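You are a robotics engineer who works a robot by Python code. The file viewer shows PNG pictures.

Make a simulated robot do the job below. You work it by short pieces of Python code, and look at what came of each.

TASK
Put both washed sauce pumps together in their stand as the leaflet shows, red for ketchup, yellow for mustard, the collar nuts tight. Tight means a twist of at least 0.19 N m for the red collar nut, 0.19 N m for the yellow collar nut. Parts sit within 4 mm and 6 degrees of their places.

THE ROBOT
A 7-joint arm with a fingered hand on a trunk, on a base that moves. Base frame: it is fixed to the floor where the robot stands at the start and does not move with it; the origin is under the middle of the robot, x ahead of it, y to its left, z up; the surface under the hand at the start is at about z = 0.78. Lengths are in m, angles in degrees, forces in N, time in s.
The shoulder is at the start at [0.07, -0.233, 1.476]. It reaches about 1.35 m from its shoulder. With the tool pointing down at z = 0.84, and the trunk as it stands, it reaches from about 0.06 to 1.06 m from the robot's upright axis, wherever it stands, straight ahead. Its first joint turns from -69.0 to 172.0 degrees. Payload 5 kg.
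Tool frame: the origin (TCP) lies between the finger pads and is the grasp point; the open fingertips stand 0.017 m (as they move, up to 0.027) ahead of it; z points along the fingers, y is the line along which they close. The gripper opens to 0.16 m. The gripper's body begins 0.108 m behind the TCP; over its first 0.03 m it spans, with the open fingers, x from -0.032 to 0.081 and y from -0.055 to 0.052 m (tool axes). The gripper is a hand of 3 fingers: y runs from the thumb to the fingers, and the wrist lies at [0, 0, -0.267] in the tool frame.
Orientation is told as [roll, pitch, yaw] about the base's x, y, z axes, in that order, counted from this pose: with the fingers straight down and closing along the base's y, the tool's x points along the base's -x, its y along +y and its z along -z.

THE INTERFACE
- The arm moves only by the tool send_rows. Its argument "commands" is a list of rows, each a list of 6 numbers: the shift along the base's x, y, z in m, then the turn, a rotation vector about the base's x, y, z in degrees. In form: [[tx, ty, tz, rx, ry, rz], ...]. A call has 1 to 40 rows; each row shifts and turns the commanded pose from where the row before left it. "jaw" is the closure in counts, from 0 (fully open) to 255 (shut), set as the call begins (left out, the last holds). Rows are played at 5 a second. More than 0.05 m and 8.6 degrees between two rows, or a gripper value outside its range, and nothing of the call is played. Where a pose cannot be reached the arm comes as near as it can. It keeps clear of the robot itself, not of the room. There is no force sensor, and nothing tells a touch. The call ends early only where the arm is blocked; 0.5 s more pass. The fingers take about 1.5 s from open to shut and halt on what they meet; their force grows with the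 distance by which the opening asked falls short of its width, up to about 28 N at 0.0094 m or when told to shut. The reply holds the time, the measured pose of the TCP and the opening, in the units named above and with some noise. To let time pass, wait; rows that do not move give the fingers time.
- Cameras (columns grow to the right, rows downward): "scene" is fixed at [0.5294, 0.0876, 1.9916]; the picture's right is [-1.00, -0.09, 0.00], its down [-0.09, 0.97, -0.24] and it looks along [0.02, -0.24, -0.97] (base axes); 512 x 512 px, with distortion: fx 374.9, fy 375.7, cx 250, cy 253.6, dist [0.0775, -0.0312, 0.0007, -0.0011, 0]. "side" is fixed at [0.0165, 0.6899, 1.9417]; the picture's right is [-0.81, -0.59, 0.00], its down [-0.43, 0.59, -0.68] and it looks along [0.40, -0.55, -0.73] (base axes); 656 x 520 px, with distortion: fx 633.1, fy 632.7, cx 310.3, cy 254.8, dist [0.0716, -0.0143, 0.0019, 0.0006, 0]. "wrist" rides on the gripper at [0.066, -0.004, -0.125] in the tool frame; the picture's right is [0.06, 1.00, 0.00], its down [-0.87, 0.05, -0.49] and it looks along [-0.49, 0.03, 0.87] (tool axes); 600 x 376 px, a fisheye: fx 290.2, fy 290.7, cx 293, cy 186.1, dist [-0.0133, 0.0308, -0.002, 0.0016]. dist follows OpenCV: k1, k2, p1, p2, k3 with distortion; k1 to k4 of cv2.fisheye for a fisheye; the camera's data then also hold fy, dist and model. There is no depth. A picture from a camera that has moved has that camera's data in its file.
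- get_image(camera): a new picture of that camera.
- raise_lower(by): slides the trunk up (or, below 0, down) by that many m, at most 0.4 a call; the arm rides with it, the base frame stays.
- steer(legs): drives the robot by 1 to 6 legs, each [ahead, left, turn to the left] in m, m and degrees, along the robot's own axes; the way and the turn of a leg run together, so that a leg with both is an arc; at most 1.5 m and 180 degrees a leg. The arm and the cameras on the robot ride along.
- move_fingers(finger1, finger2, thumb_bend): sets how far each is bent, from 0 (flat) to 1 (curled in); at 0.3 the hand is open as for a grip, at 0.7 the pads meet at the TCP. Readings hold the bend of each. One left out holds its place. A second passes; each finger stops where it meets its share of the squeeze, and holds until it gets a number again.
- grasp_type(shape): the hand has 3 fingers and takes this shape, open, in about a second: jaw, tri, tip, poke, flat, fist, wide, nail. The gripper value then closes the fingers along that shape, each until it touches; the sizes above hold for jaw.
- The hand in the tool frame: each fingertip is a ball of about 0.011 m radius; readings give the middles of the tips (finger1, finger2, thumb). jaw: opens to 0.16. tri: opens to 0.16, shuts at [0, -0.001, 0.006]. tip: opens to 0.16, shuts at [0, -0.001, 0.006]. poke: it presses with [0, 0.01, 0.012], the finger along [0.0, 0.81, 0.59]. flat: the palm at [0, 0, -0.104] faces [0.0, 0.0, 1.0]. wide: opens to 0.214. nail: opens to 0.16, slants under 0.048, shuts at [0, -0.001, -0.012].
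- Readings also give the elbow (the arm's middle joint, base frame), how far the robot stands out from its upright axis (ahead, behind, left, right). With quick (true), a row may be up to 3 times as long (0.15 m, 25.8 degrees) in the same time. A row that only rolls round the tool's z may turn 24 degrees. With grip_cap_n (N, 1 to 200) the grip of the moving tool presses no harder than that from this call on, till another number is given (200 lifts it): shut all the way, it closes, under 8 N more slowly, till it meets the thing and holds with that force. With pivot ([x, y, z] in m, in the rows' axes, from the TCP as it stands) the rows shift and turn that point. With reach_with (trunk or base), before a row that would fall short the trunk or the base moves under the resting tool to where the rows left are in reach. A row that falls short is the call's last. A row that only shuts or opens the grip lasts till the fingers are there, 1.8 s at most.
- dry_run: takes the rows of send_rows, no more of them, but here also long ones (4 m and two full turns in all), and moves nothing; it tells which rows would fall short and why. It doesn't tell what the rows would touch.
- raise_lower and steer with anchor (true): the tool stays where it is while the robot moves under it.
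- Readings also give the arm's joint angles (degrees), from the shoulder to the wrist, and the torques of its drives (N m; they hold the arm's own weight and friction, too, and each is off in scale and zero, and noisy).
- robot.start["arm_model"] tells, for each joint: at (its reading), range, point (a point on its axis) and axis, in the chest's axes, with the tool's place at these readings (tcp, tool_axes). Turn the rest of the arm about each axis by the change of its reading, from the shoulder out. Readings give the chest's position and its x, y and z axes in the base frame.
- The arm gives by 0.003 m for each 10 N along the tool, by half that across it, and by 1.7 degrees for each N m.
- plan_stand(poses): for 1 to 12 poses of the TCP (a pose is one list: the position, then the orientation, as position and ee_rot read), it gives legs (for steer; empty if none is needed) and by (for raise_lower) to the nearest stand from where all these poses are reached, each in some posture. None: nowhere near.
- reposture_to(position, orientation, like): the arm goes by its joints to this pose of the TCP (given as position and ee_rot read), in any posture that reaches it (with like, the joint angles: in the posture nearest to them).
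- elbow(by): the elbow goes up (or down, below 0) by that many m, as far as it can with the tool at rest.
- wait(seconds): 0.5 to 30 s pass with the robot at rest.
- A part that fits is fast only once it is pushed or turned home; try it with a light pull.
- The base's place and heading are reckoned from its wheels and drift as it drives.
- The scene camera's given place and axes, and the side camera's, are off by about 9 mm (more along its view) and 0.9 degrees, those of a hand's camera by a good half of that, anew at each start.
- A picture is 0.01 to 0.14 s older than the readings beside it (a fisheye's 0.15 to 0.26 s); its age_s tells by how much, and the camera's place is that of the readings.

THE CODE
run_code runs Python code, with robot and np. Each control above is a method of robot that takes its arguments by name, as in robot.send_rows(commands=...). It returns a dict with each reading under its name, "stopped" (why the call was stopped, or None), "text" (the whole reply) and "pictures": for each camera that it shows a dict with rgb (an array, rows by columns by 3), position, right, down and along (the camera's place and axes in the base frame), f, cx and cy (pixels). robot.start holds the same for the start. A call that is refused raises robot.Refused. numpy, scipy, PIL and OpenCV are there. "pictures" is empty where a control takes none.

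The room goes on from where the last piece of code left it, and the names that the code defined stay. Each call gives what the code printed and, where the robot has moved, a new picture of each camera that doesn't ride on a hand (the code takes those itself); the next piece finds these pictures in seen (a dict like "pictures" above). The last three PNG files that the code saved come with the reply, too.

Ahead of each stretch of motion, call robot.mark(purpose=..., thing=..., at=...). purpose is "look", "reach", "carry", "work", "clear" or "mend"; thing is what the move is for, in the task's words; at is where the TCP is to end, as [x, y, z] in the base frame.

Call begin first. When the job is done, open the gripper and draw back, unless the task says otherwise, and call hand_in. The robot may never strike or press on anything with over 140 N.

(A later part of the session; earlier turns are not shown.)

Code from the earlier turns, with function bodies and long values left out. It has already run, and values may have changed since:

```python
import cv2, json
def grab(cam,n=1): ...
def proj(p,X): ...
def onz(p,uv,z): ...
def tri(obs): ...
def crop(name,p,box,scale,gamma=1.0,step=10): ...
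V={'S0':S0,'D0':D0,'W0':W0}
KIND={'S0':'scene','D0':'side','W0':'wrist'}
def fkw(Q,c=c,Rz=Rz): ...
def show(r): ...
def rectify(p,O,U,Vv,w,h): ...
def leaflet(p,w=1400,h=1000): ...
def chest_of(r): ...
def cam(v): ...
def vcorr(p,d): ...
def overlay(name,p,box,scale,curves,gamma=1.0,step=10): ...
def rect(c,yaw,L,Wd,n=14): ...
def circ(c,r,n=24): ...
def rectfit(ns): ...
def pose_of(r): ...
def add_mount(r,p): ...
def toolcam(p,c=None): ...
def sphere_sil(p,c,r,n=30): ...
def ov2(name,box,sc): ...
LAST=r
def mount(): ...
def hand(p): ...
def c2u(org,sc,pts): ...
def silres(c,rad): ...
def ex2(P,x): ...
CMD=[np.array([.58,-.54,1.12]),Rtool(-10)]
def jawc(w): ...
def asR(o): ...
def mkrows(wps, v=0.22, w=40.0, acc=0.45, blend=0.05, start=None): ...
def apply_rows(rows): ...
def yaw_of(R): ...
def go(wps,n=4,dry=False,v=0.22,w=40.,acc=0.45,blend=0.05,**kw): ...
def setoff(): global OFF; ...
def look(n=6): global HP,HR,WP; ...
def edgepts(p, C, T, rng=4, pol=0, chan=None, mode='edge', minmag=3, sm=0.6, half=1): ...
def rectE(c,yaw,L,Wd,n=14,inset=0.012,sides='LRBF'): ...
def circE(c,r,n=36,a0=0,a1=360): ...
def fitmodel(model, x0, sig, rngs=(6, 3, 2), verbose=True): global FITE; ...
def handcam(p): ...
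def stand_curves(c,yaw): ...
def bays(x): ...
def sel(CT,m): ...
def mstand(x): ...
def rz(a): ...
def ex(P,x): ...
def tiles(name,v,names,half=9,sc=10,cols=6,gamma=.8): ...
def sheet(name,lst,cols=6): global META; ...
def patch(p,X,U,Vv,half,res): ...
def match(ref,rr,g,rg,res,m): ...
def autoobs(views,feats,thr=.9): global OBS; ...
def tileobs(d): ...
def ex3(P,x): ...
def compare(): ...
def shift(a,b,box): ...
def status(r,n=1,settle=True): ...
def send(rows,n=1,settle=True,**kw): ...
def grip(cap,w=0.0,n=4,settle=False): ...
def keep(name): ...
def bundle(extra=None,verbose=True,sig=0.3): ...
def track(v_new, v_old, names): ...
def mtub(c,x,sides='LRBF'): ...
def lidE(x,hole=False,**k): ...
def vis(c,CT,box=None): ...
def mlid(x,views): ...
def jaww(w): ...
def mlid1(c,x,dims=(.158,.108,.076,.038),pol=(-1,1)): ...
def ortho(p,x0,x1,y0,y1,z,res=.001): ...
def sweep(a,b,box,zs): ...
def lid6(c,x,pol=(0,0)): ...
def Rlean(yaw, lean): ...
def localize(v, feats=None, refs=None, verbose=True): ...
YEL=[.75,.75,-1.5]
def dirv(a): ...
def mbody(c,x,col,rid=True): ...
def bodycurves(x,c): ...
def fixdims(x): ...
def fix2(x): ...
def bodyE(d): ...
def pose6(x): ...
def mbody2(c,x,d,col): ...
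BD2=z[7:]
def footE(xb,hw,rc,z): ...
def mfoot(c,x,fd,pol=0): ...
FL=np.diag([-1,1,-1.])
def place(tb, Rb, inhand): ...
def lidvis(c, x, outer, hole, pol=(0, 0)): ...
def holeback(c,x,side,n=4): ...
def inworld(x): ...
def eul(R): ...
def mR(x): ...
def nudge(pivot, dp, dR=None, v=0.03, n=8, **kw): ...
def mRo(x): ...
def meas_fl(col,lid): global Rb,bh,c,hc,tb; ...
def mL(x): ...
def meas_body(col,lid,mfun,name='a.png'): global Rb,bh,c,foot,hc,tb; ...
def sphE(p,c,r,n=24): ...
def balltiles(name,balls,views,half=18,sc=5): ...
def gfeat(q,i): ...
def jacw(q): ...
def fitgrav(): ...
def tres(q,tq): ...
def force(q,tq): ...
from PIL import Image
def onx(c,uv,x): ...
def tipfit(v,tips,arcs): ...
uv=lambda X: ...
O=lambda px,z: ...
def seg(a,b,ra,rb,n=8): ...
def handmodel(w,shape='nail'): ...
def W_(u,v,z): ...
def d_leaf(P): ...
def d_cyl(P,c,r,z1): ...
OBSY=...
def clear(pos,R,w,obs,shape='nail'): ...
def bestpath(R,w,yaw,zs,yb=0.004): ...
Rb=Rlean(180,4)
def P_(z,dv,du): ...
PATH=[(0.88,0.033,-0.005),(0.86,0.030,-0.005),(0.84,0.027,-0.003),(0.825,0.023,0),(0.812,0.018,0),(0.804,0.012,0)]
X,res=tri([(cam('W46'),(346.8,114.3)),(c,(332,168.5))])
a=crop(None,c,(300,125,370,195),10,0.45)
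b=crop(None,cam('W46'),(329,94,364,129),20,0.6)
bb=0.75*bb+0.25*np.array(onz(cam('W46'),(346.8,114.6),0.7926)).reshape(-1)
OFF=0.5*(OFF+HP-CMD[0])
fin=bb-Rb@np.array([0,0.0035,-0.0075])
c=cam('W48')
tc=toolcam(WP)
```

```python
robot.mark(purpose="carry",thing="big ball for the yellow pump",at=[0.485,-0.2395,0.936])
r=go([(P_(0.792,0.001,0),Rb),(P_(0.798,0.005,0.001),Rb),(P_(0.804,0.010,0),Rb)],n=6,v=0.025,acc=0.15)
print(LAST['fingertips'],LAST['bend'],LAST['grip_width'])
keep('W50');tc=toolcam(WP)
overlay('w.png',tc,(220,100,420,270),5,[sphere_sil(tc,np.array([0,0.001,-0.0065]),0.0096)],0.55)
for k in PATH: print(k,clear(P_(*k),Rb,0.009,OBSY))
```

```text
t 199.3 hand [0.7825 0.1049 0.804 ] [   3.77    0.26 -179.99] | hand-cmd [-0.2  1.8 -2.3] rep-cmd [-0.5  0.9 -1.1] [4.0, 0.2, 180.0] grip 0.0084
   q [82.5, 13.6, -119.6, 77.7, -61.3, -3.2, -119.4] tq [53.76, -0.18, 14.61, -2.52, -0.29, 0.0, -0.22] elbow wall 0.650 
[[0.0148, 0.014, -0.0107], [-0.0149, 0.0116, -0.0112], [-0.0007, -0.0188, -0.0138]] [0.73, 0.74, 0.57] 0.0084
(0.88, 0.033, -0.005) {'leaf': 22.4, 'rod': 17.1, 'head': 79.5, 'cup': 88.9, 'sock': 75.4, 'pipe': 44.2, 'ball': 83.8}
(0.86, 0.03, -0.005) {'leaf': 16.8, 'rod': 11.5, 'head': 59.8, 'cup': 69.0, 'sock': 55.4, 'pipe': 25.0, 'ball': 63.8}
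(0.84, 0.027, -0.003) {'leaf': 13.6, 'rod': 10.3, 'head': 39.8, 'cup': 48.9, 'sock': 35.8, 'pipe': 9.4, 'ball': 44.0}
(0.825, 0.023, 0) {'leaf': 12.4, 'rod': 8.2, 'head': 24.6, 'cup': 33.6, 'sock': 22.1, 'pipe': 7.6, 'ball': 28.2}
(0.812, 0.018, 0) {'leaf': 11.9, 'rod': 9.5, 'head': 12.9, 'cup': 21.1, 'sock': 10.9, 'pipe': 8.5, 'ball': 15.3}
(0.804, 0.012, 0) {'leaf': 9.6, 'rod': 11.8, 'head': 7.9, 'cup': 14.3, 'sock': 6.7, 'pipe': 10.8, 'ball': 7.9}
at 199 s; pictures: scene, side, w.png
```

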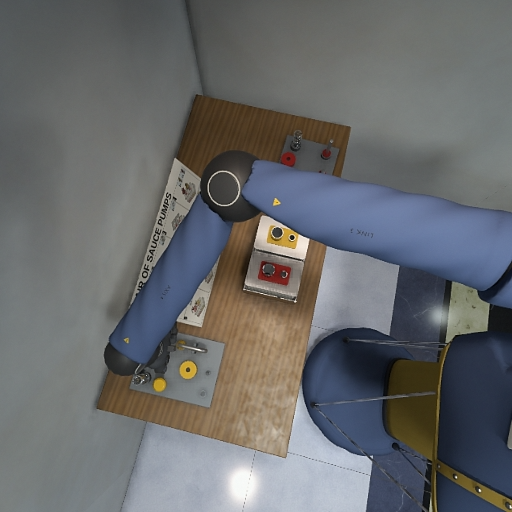

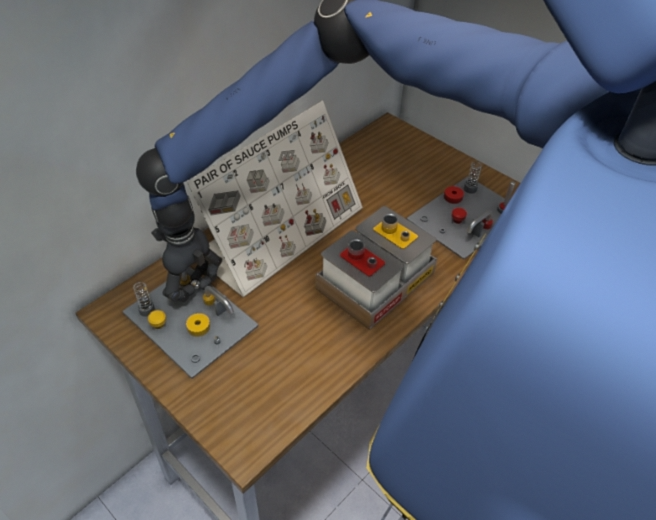

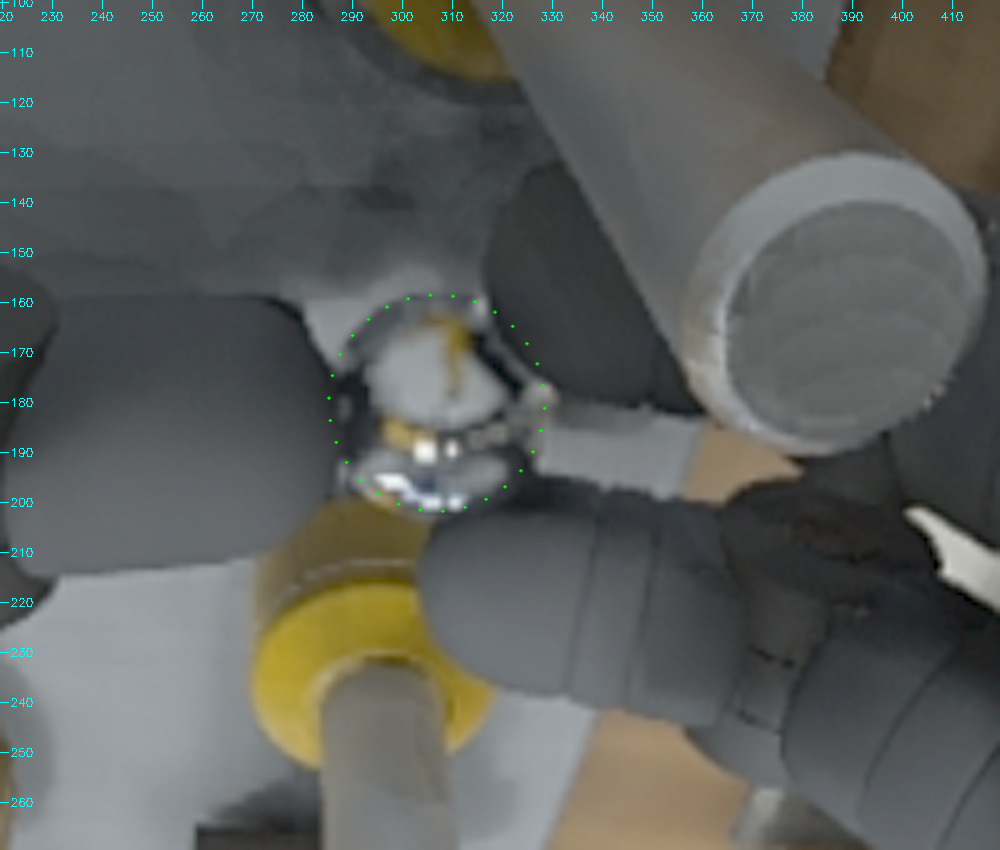

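```python
inb=np.array([0,0.001,0.0065]);yw=160
btY=np.array([0.485,-0.2395,0.932])
tgt=btY+[0,0,0.0125]-rz(yw)@inb
wps=[(P_(0.812,0.016,0),Rb,0.05),(P_(0.825,0.021,0),Rb,0.06),(P_(0.84,0.025,-0.002),Rb,0.06),(P_(0.86,0.029,-0.005),Rb,0.08),(P_(0.885,0.035,-0.007),Rb,0.1),(P_(0.93,0.05,-0.03),Rb,0.15),((0.62,0.11,0.985),172),(tgt+[0,0.005,0.045],yw),(tgt,yw,0.07)]
OFF=np.array([0,-0.0008,-0.002])
r=go(wps,n=6,v=0.2,acc=0.3)
print(LAST['fingertips'],LAST['grip_width'])
keep('W51');c=cam('W51')
xb=fitmodel(lambda x:mbody2(c,x,BD2,YEL),[0.485,-0.2395,0.932,171.8],[.003,.003,.001,1.5])
bw=HP+HR@FL@inb
print('diff',(xb[:3]-bw)*1000)
overlay('w.png',c,(220,70,420,270),5,[circ(xb[:3],0.0179,48),sphere_sil(c,bw,0.0096)],0.7)
```

```text
t 205.5 hand [ 0.4848 -0.2376  0.9395] [  0.01   0.15 160.08] | hand-cmd [-0.5  0.2 -0.5] rep-cmd [-2.2  0.8  1.4] [0.0, -0.1, 159.9] grip 0.0081
   q [94.4, 66.7, -120.8, 124.2, -66.6, -13.6, -111.1] tq [29.61, -2.61, 14.42, 1.52, -0.05, -0.03, -0.37] elbow wall 0.230 
[[0.0157, 0.0138, -0.0118], [-0.0149, 0.0116, -0.0112], [0.0004, -0.0179, -0.0134]] 0.0081
fit [  0.4859  -0.2385   0.9325 171.7446] n [23, 4, 10, 7, 10] med res 0.23 sd [0.0001 0.0001 0.0002 0.1191]
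diff [  1.4185   0.0278 -13.509 ]
at 205 s; pictures: scene, side, w.png
```

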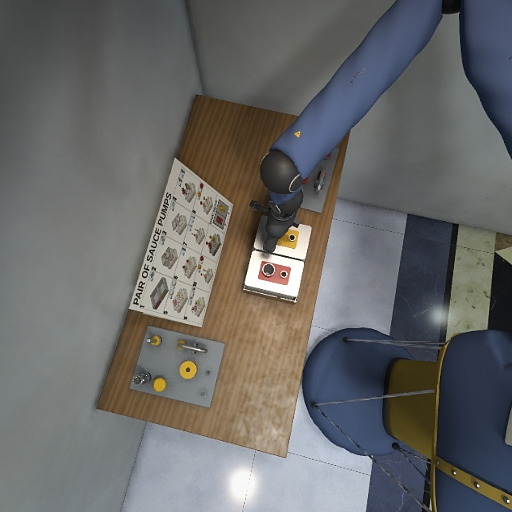

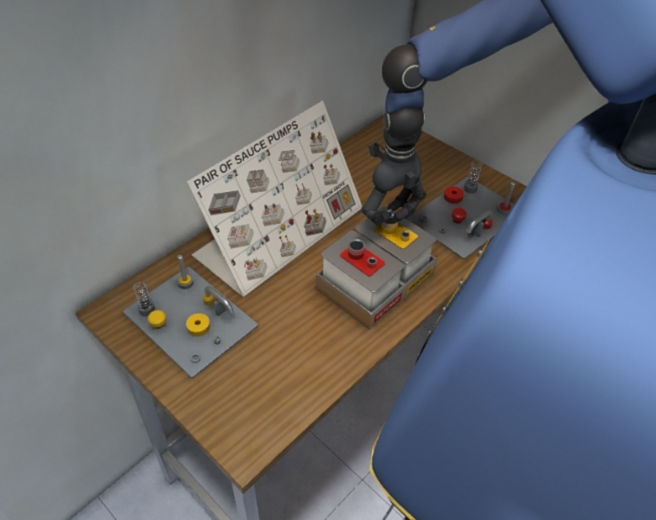

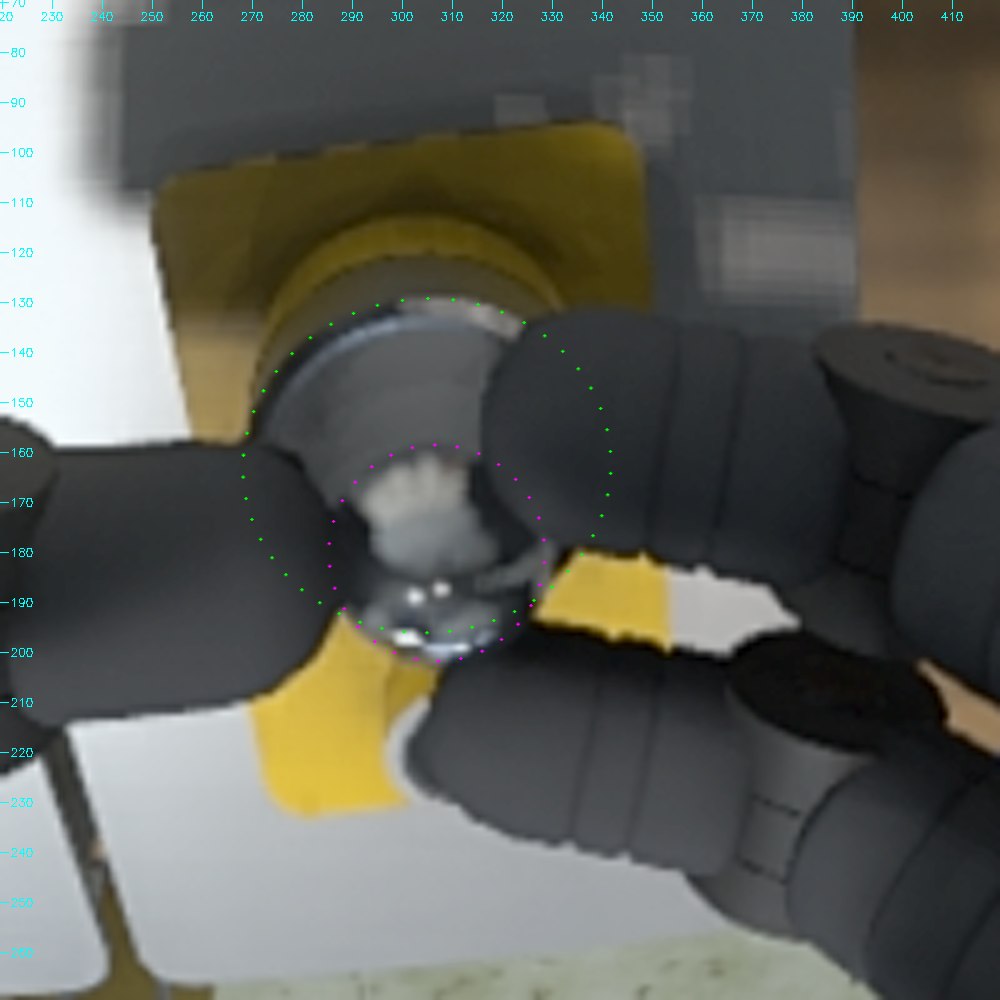

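```python
robot.mark(purpose="clear",thing="big ball for the yellow pump",at=[0.4855,-0.2376,0.937])
r=send([[0.0008,0,-0.002,0,0,0],[0]*6,[0]*6],3,settle=False,jaw=jawc(0.025))
a=crop(None,grab('wrist',3),(220,70,420,270),3,0.7)
print(LAST['fingertips'],LAST['grip_width'])
Image.fromarray(a).save('w0.png')
assert LAST['grip_width']>0.02
robot.mark(purpose="reach",thing="small ball for the yellow pump",at=[0.647,0.182,0.785])
sb=np.array([0.6529,0.1772,0.7944]);yw=137
tg=sb-rz(yw)@np.array([-0.0075,-0.0005,0]);tg[2]=0.812
r=go([((0.487,-0.235,0.985),160,0.15),((0.56,0.0,0.985),148),(tg+[0,0,0.07],yw),(tg,yw,0.08)],n=6)
keep('W52');c=cam('W52')
overlay('w.png',c,(200,40,420,260),4.5,[sphere_sil(c,sb,0.006)],0.6)
```

```text
t 206.5 hand [ 0.4853 -0.2382  0.9356] [ -0.03   0.15 160.08] | hand-cmd [-0.8 -0.5 -2.4] rep-cmd [-1.   0.1 -0.9] [0.0, -0.1, 159.9] grip 0.0216
   q [94.1, 66.5, -120.8, 123.9, -66.3, -13.6, -111.3] tq [29.39, -1.81, 13.97, 0.11, -0.11, 0.22, -0.34] elbow wall 0.233 
[[0.0155, 0.0224, -0.0119], [-0.0154, 0.0221, -0.0117], [0.0001, -0.0247, -0.013]] 0.0216
t 211.4 hand [0.6468 0.1815 0.8117] [ -0.08   0.15 136.87] | hand-cmd [-0.2 -1.2 -2.3] rep-cmd [-0.8 -0.4 -0.6] [0.0, 0.1, 136.8] grip 0.0235
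   q [79.5, 16.1, -114.1, 96.4, -64.3, -13.2, -62.8] tq [48.79, 0.73, 15.21, 0.3, -0.18, 0.11, -0.26] elbow wall 0.625
at 211 s; pictures: scene, side, w0.png, w.png
```

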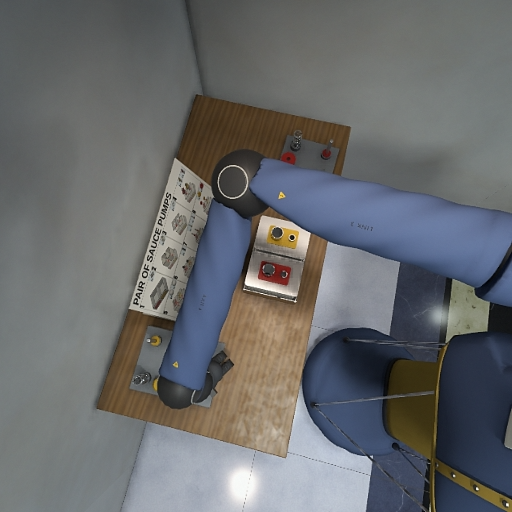

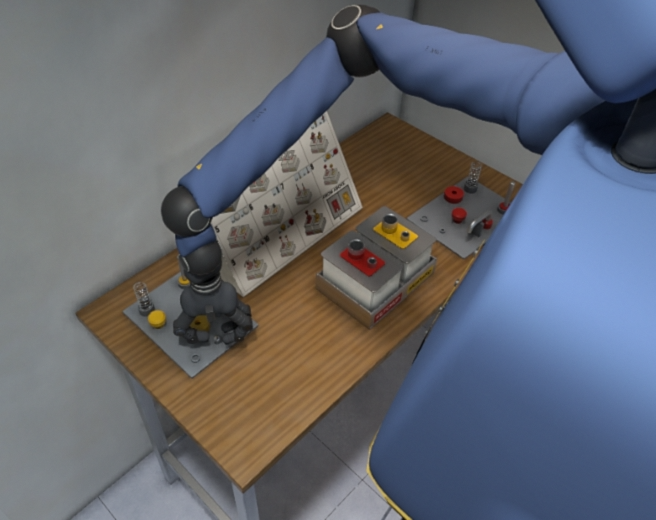

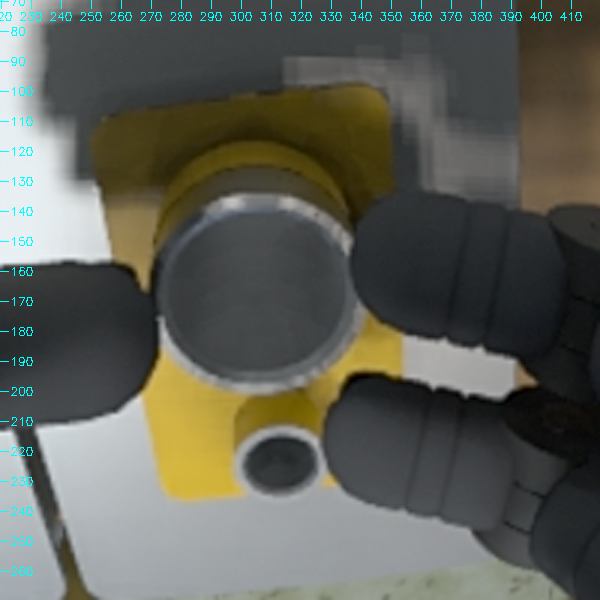

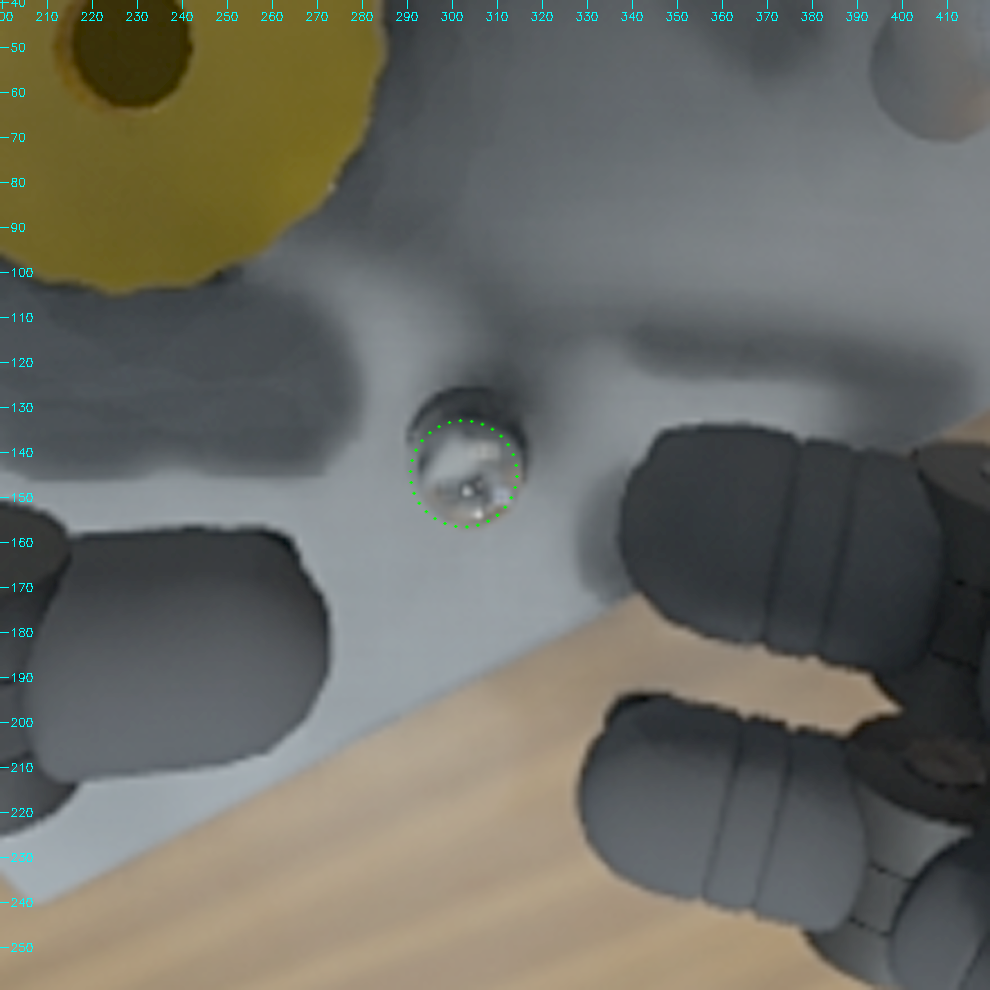

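```python
sb=np.array(onz(c,(303.6,145),0.7944)).reshape(-1)
setoff()
tg=sb-rz(yw)@np.array([-0.0075,-0.0005,0]);tg[2]=0.7843;print(tg)
r=go([(tg,yw,0.035)],n=6,acc=0.2)
keep('W53');hc=handcam(WP)
print(force(np.array(LAST['joint angles']),np.array(LAST['joint torques'])))
overlay('w.png',hc,(220,100,420,270),5,[sphere_sil(hc,np.array([-0.0075,-0.0005,0.0097]),0.006)],0.55)
```

```text
[0.6466 0.1816 0.7843]
t 213.2 hand [0.6466 0.1826 0.7862] [ -0.07   0.15 136.84] | hand-cmd [-0.2 -0.2 -0.4] rep-cmd [-1.3 -0.2  0.3] [-0.1, 0.1, 136.8] grip 0.0239
   q [77.7, 15.6, -114.9, 94.2, -62.7, -14.1, -64.4] tq [46.86, 0.2, 14.11, 1.18, -0.08, 0.27, -0.37] elbow wall 0.628 
[ 0.396  -0.1412  1.2611]
at 213 s; pictures: scene, side, w.png
```

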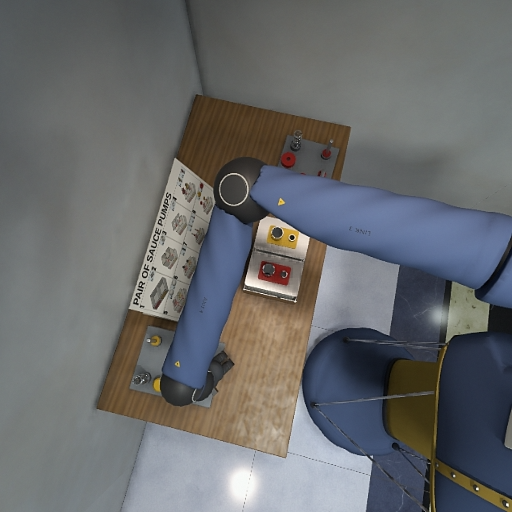

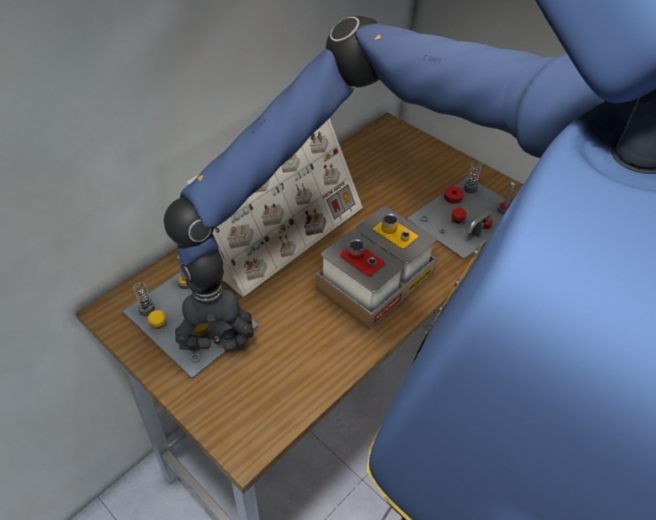

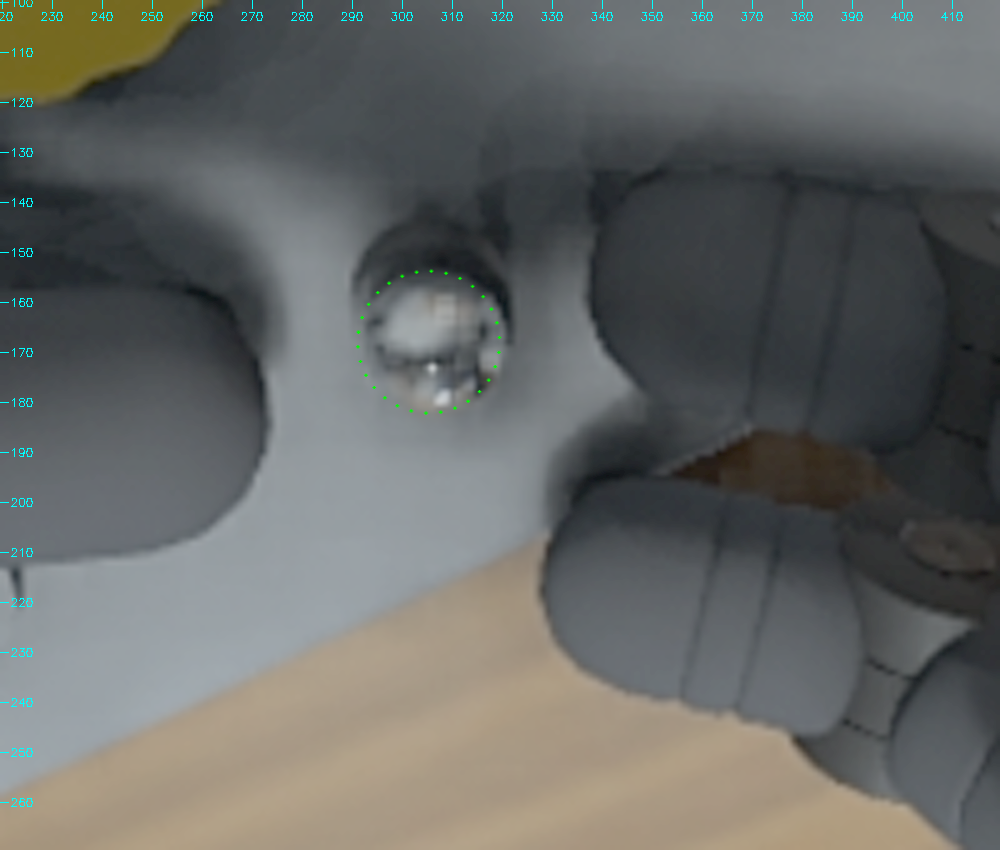

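```python
r=send([[0]*6,[0]*6,[0]*6],1,settle=False,jaw=255,grip_cap_n=3)
print(LAST['fingertips'],LAST['grip_width'])
robot.mark(purpose="carry",thing="small ball for the yellow pump",at=[0.433,-0.231,0.918])
r=send([[0,0,0.002,0,0,0],[0,0,0.004,0,0,0],[0,0,0.006,0,0,0],[0,0,0.008,0,0,0]],6,settle=True)
print(LAST['fingertips'],LAST['bend'],LAST['grip_width'])
keep('W54');hc=handcam(WP)
overlay('w.png',hc,(220,100,420,270),5,[sphere_sil(hc,np.array([-0.0075,-0.0008,0.009]),0.006)],0.55)
```

```text
t 214.3 hand [0.6467 0.1828 0.7864] [ -0.05   0.18 136.83] | hand-cmd [-0.1 -0.1 -0.2] rep-cmd [-1.3 -0.   0.4] [0.0, 0.2, 136.8] grip 0.0038
   q [77.7, 15.6, -114.9, 94.1, -62.8, -14.1, -64.3] tq [46.96, 0.78, 13.8, 1.06, -0.62, 0.49, -0.36] elbow wall 0.630 
[[0.0154, 0.0152, -0.0123], [-0.0152, 0.0088, -0.0119], [0.0004, -0.0136, -0.0136]] 0.0038
t 216.0 hand [0.6456 0.1803 0.8051] [ -0.     0.15 136.82] | hand-cmd [-1.2 -2.5 -1.4] rep-cmd [-1.1 -1.  -0.8] [0.0, 0.1, 136.8] grip 0.0039
   q [78.9, 16.1, -114.1, 95.9, -64.1, -13.6, -63.2] tq [49.1, -1.19, 15.77, 1.25, -0.12, 0.19, -0.39] elbow wall 0.629 
[[0.0148, 0.0121, -0.0119], [-0.015, 0.0099, -0.0128], [-0.0001, -0.0146, -0.014]] [0.74, 0.75, 0.6] 0.0039
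at 216 s; pictures: scene, side, w.png
```

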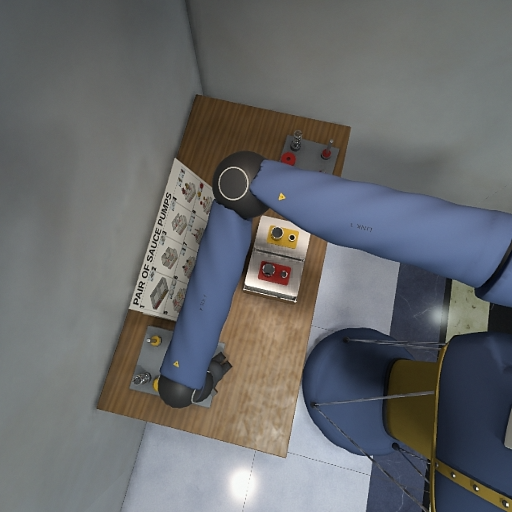

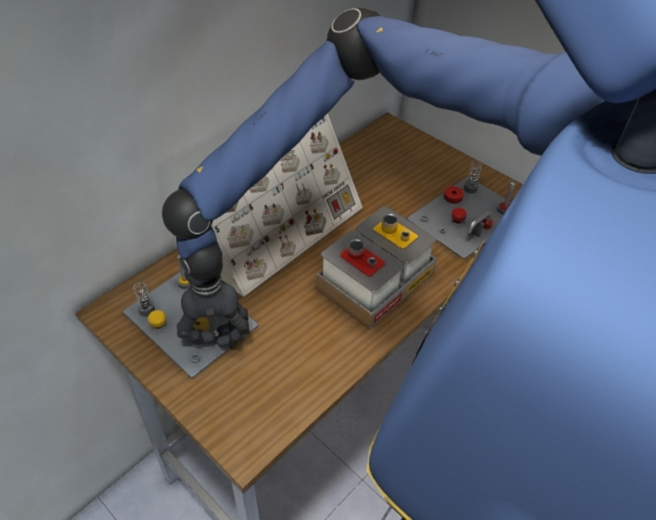

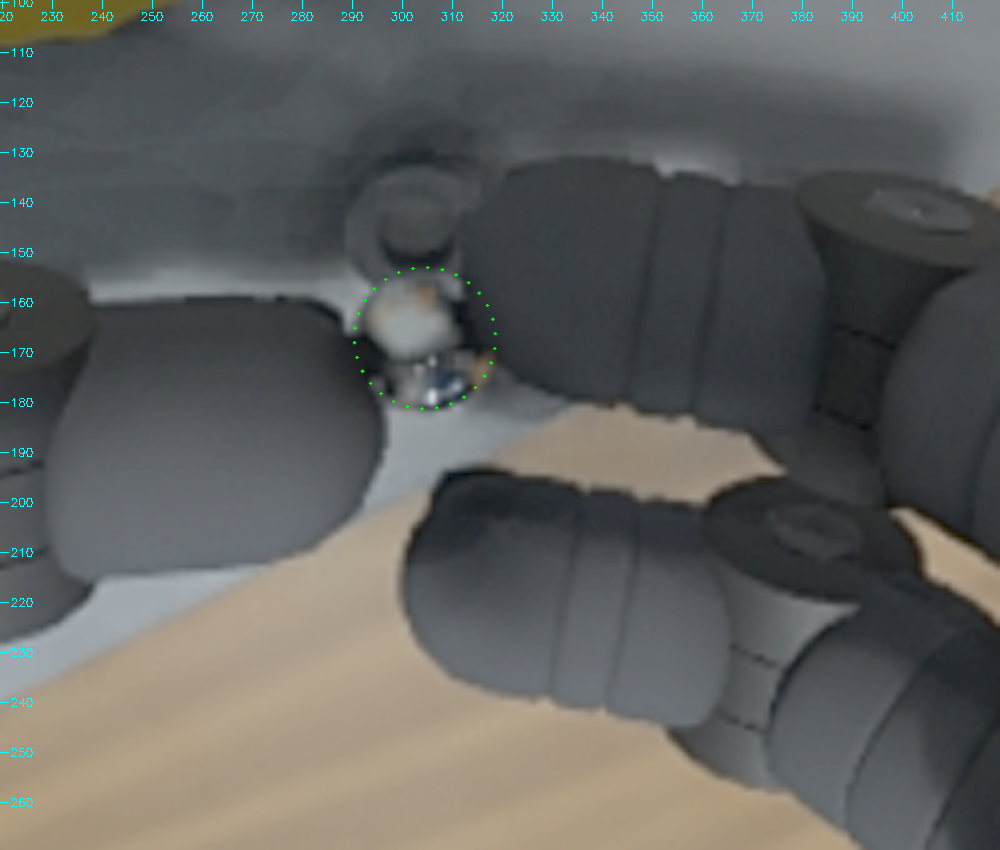

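```python
OFF=np.array([-0.0003,-0.001,-0.0015])
inb=np.array([-0.0075,-0.001,0.009])
btY=np.array([0.4853,-0.2392,0.932])
outY=btY+0.0458*dirv(171.8)+[0,0,-0.0163]
yw=160
tgt=outY+[0,0,0.017]-rz(yw)@inb
r=go([((0.635,0.175,0.90),139),((0.55,0.06,0.975),146),((tgt[0],tgt[1]+0.005,0.975),yw),(tgt,yw,0.06)],n=6,v=0.18,acc=0.25)
print(LAST['fingertips'],LAST['grip_width'])
keep('W55');c=cam('W55')
xb=fitmodel(lambda x:mbody2(c,x,BD2,YEL),[0.4853,-0.2392,0.932,171.8],[.003,.003,.001,1.5])
o=xb[:3]+0.0458*dirv(xb[3])+[0,0,-0.0163];bw=HP+HR@FL@inb
print('outlet',o,'ball',bw,'diff',(o-bw)*1000)
overlay('w.png',c,(200,0,420,220),5,[circ(xb[:3],0.0179,48),circ(o,0.0099,36),circ(o,0.0075,36),sphere_sil(c,bw,0.006)],0.6)
```

```text
t 221.6 hand [ 0.4327 -0.2317  0.9243] [  0.02   0.01 160.04] | hand-cmd [-0.2 -1.6 -0.9] rep-cmd [-0.1 -1.5 -0.2] [0.1, 0.0, 160.0] grip 0.0039
   q [90.4, 69.5, -120.6, 128.4, -65.7, -18.4, -110.4] tq [27.19, 0.96, 12.75, 2.87, -0.07, -0.03, -0.24] elbow wall 0.219 
[[0.0148, 0.0121, -0.0119], [-0.015, 0.0099, -0.0128], [-0.0001, -0.0146, -0.014]] 0.0039
fit [  0.4848  -0.2389   0.9325 171.937 ] n [22, 36, 21, 3, 5] med res 0.20 sd [0.     0.     0.0001 0.1646]
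outlet [ 0.4394 -0.2325  0.9162] ball [ 0.4401 -0.2333  0.9333] diff [ -0.687    0.7969 -17.0705]
at 222 s; pictures: scene, side, w.png
```

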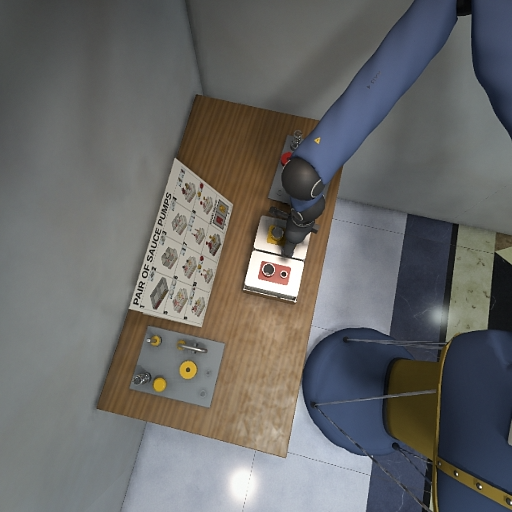

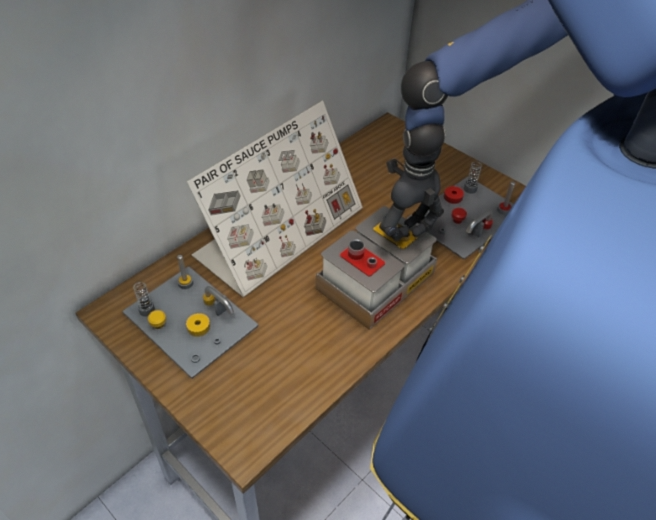

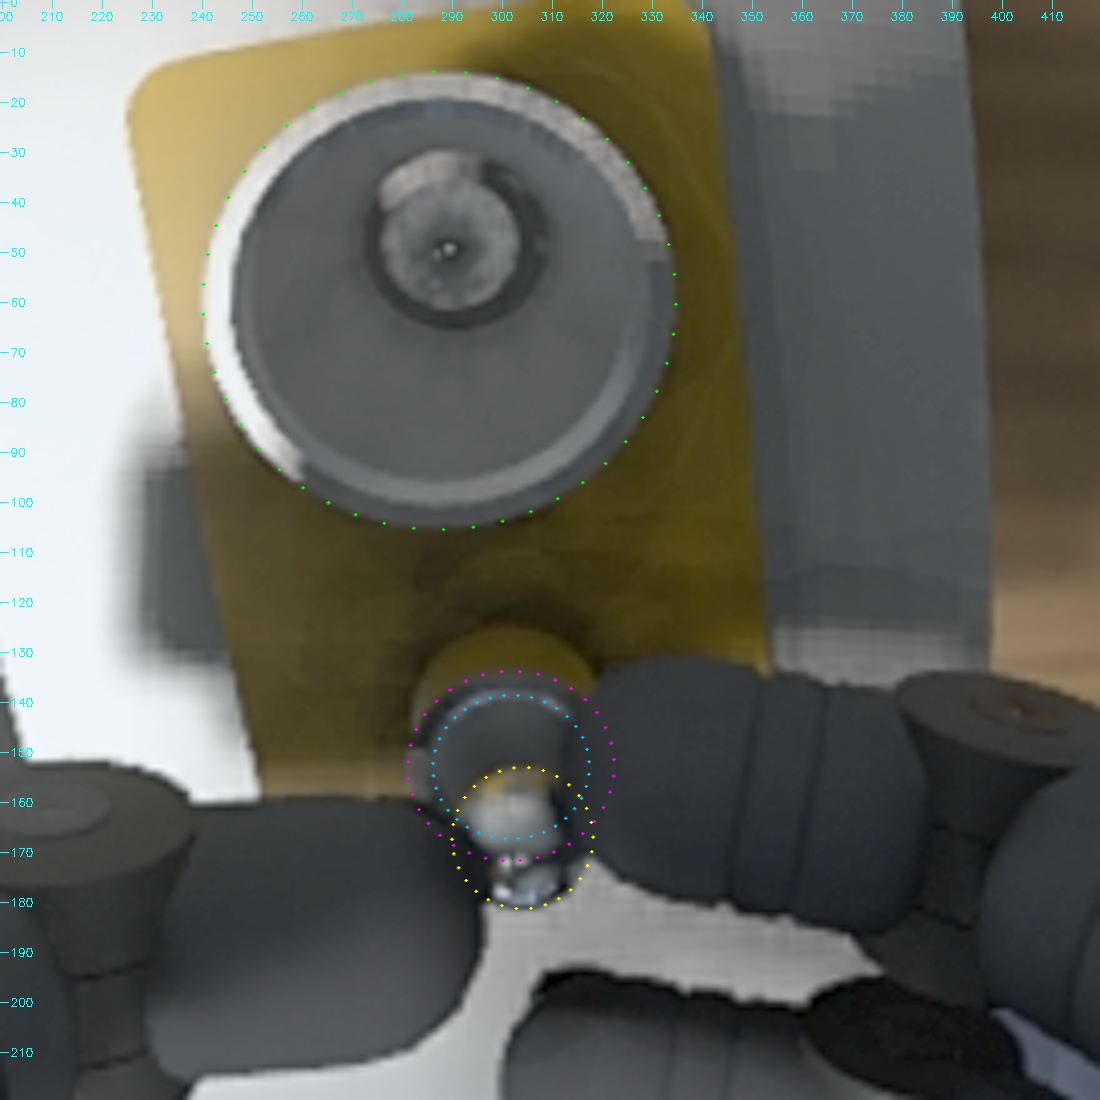

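```python
r=send(mkrows([(CMD[0]+np.array([-0.0004,0.0005,-0.0058]),CMD[1])],v=0.03,acc=.15),6)
keep('W56');c=cam('W56')
xb=fitmodel(lambda x:mbody2(c,x,BD2,YEL),[0.4853,-0.2392,0.932,171.8],[.003,.003,.001,1.5])
o=xb[:3]+0.0458*dirv(xb[3])+[0,0,-0.0163];bw=HP+HR@FL@inb
print('outlet',o,'ball',bw,'diff',(o-bw)*1000)
if np.linalg.norm((o-bw)[:2])<0.0015:
    robot.mark(purpose="clear",thing="small ball for the yellow pump",at=[float(a) for a in HP])
    r=send([[0]*6],6,settle=True,jaw=jawc(0.024))
    keep('W57');c=cam('W57')
crop('w.png',c,(200,0,420,220),5,0.6)
```

```text
t 222.7 hand [ 0.4324 -0.2319  0.9186] [ -0.03   0.09 159.89] | hand-cmd [-0.1 -2.3 -0.8] rep-cmd [-0.9 -1.9  0.1] [0.1, 0.0, 160.0] grip 0.0039
   q [89.7, 69.3, -120.7, 128.0, -65.1, -18.9, -110.7] tq [26.87, 1.48, 12.8, 2.49, 0.01, 0.09, -0.31] elbow wall 0.220 
fit [  0.4852  -0.2397   0.9333 171.7554] n [21, 36, 21, 0, 2] med res 0.15 sd [0.     0.     0.0001 0.1225]
outlet [ 0.4398 -0.2331  0.917 ] ball [ 0.4397 -0.2335  0.9276] diff [  0.0965   0.4102 -10.6483]
t 224.6 hand [ 0.4324 -0.2319  0.9187] [ -0.03   0.1  159.89] | hand-cmd [-0.1 -2.3 -0.7] rep-cmd [-0.9 -2.   0.2] [0.1, 0.0, 160.0] grip 0.0239
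   q [89.7, 69.3, -120.7, 128.0, -65.1, -18.9, -110.7] tq [27.8, 1.25, 12.7, 2.76, 0.06, -0.09, -0.38] elbow wall 0.217
at 225 s; pictures: scene, side, w.png
```

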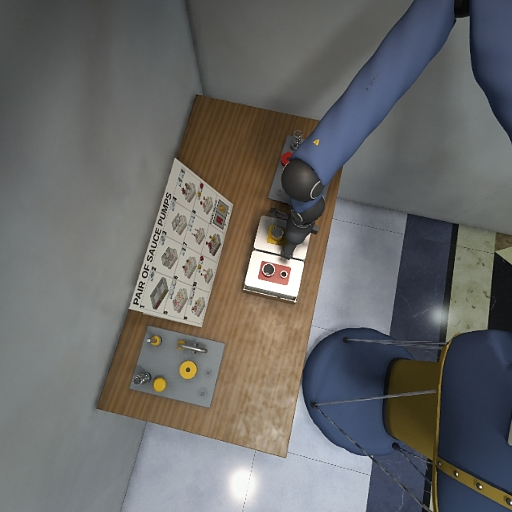

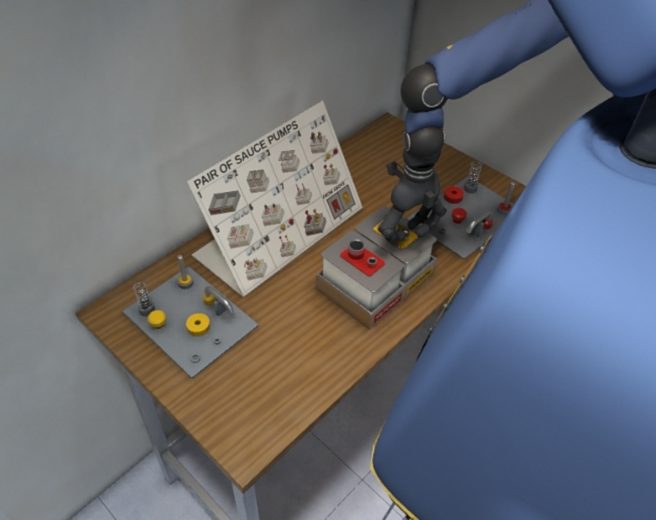

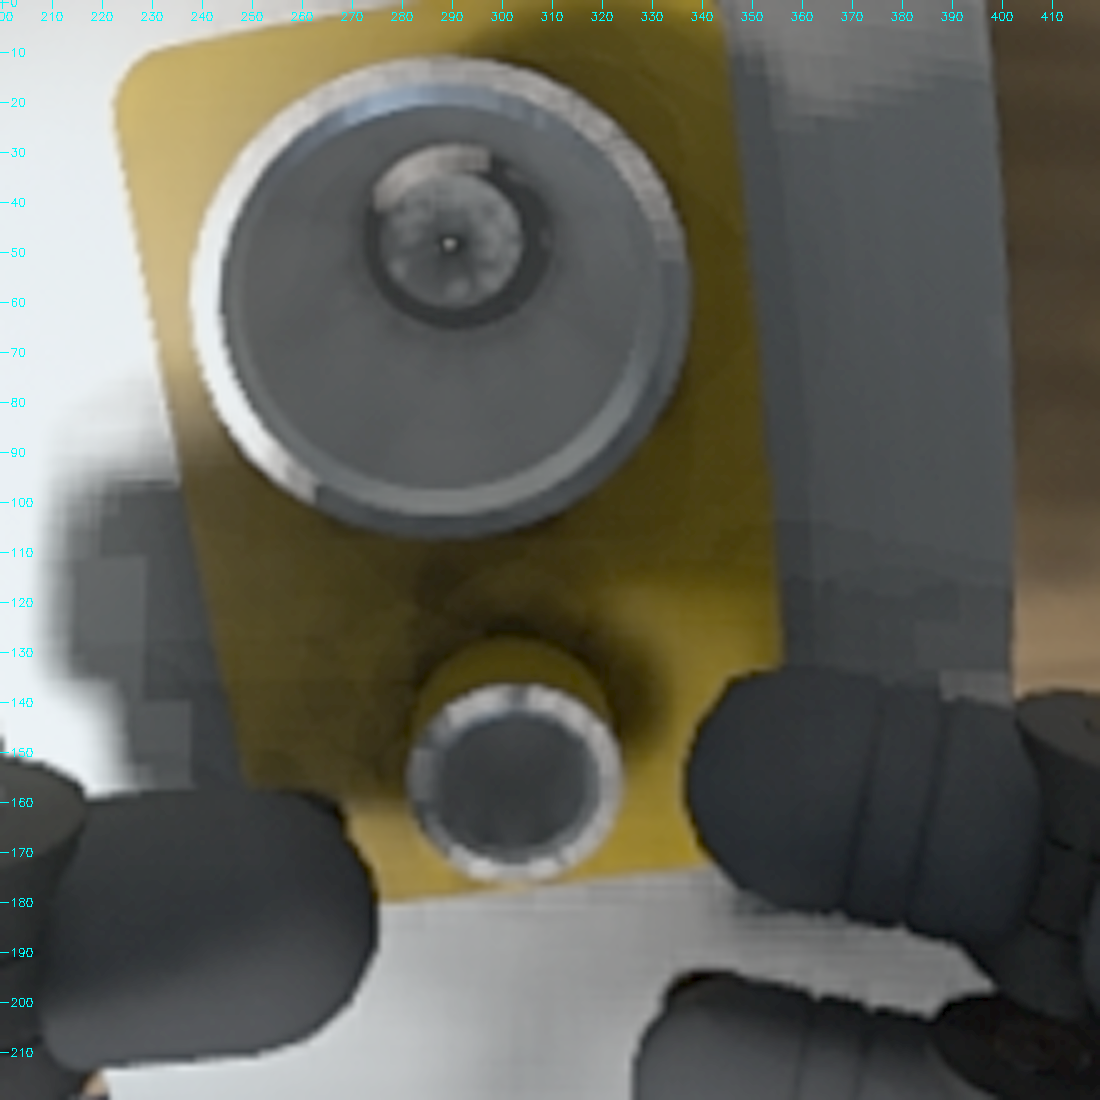

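```python
V['D1']=grab('side',10);KIND['D1']='side';V['S1']=grab('scene',10);KIND['S1']='scene'
def views_of(X,margin=10):
    good=[]
    for v in V:
        c=cam(v);d=X-c['position'];u=proj(c,X)[0]
        if d@c['along']>0 and margin<u[0]<c['rgb'].shape[1]-margin and margin<u[1]<c['rgb'].shape[0]-margin: good.append((np.linalg.norm(d)/c['f'],v))
    good.sort();return [g[1] for g in good]
def tiles(name,X,vs,half=0.07,px=400,cols=4,curves=(),gamma=.7):
    ims=[]
    for v in vs:
        c=cam(v) if isinstance(v,str) else v;u=proj(c,X)[0];h=half/np.linalg.norm(X-c['position'])*c['f'];s=np.linspace(-h,h,px);A,B=np.meshgrid(u[0]+s,u[1]+s)
        im=cv2.remap(c['rgb'],A.astype(np.float32),B.astype(np.float32),cv2.INTER_CUBIC);im=np.ascontiguousarray((255*(im/255.)**gamma).astype(np.uint8))
        cl=[(0,255,0),(255,0,255),(0,200,255),(255,255,0),(255,128,0)]
        for i,C in enumerate(curves):
            for q in (proj(c,C)-u+h)/(2*h)*(px-1):
                if np.all(np.abs(q)<1e4): cv2.circle(im,(int(q[0]*16),int(q[1]*16)),14,cl[i%5],-1,cv2.LINE_AA,4)
        cv2.putText(im,v if isinstance(v,str) else '',(2,14),0,.5,(0,255,255),1);ims.append(im)
    while len(ims)%cols: ims.append(ims[0]*0)
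    Image.fromarray(np.vstack([np.hstack(ims[i:i+cols]) for i in range(0,len(ims),cols)])).save(name)
X=np.array([0.445,-0.605,0.83]);vs=views_of(X,0);print(vs);tiles('w.png',X,vs[:10]+['D1','S1'])
X=np.array([0.838,0.213,0.83]);vs=views_of(X,0);print(vs);tiles('w2.png',X,vs[:6]+['D1','S1'])
```

```text
['W27', 'W36', 'W26', 'W0', 'W25', 'W24', 'W23', 'W1', 'W28', 'D0', 'D1', 'S0', 'S1']
['W50', 'W47', 'W46', 'W21', 'W20', 'W22', 'W5', 'W35', 'W34', 'W18', 'W17', 'W15', 'W14', 'W4', 'W6', 'W19', 'W12', 'D0', 'D1', 'W10', 'W8b', 'W8', 'W1', 'W2', 'S0', 'S1', 'W0']
at 225 s; pictures: w.png, w2.png
```

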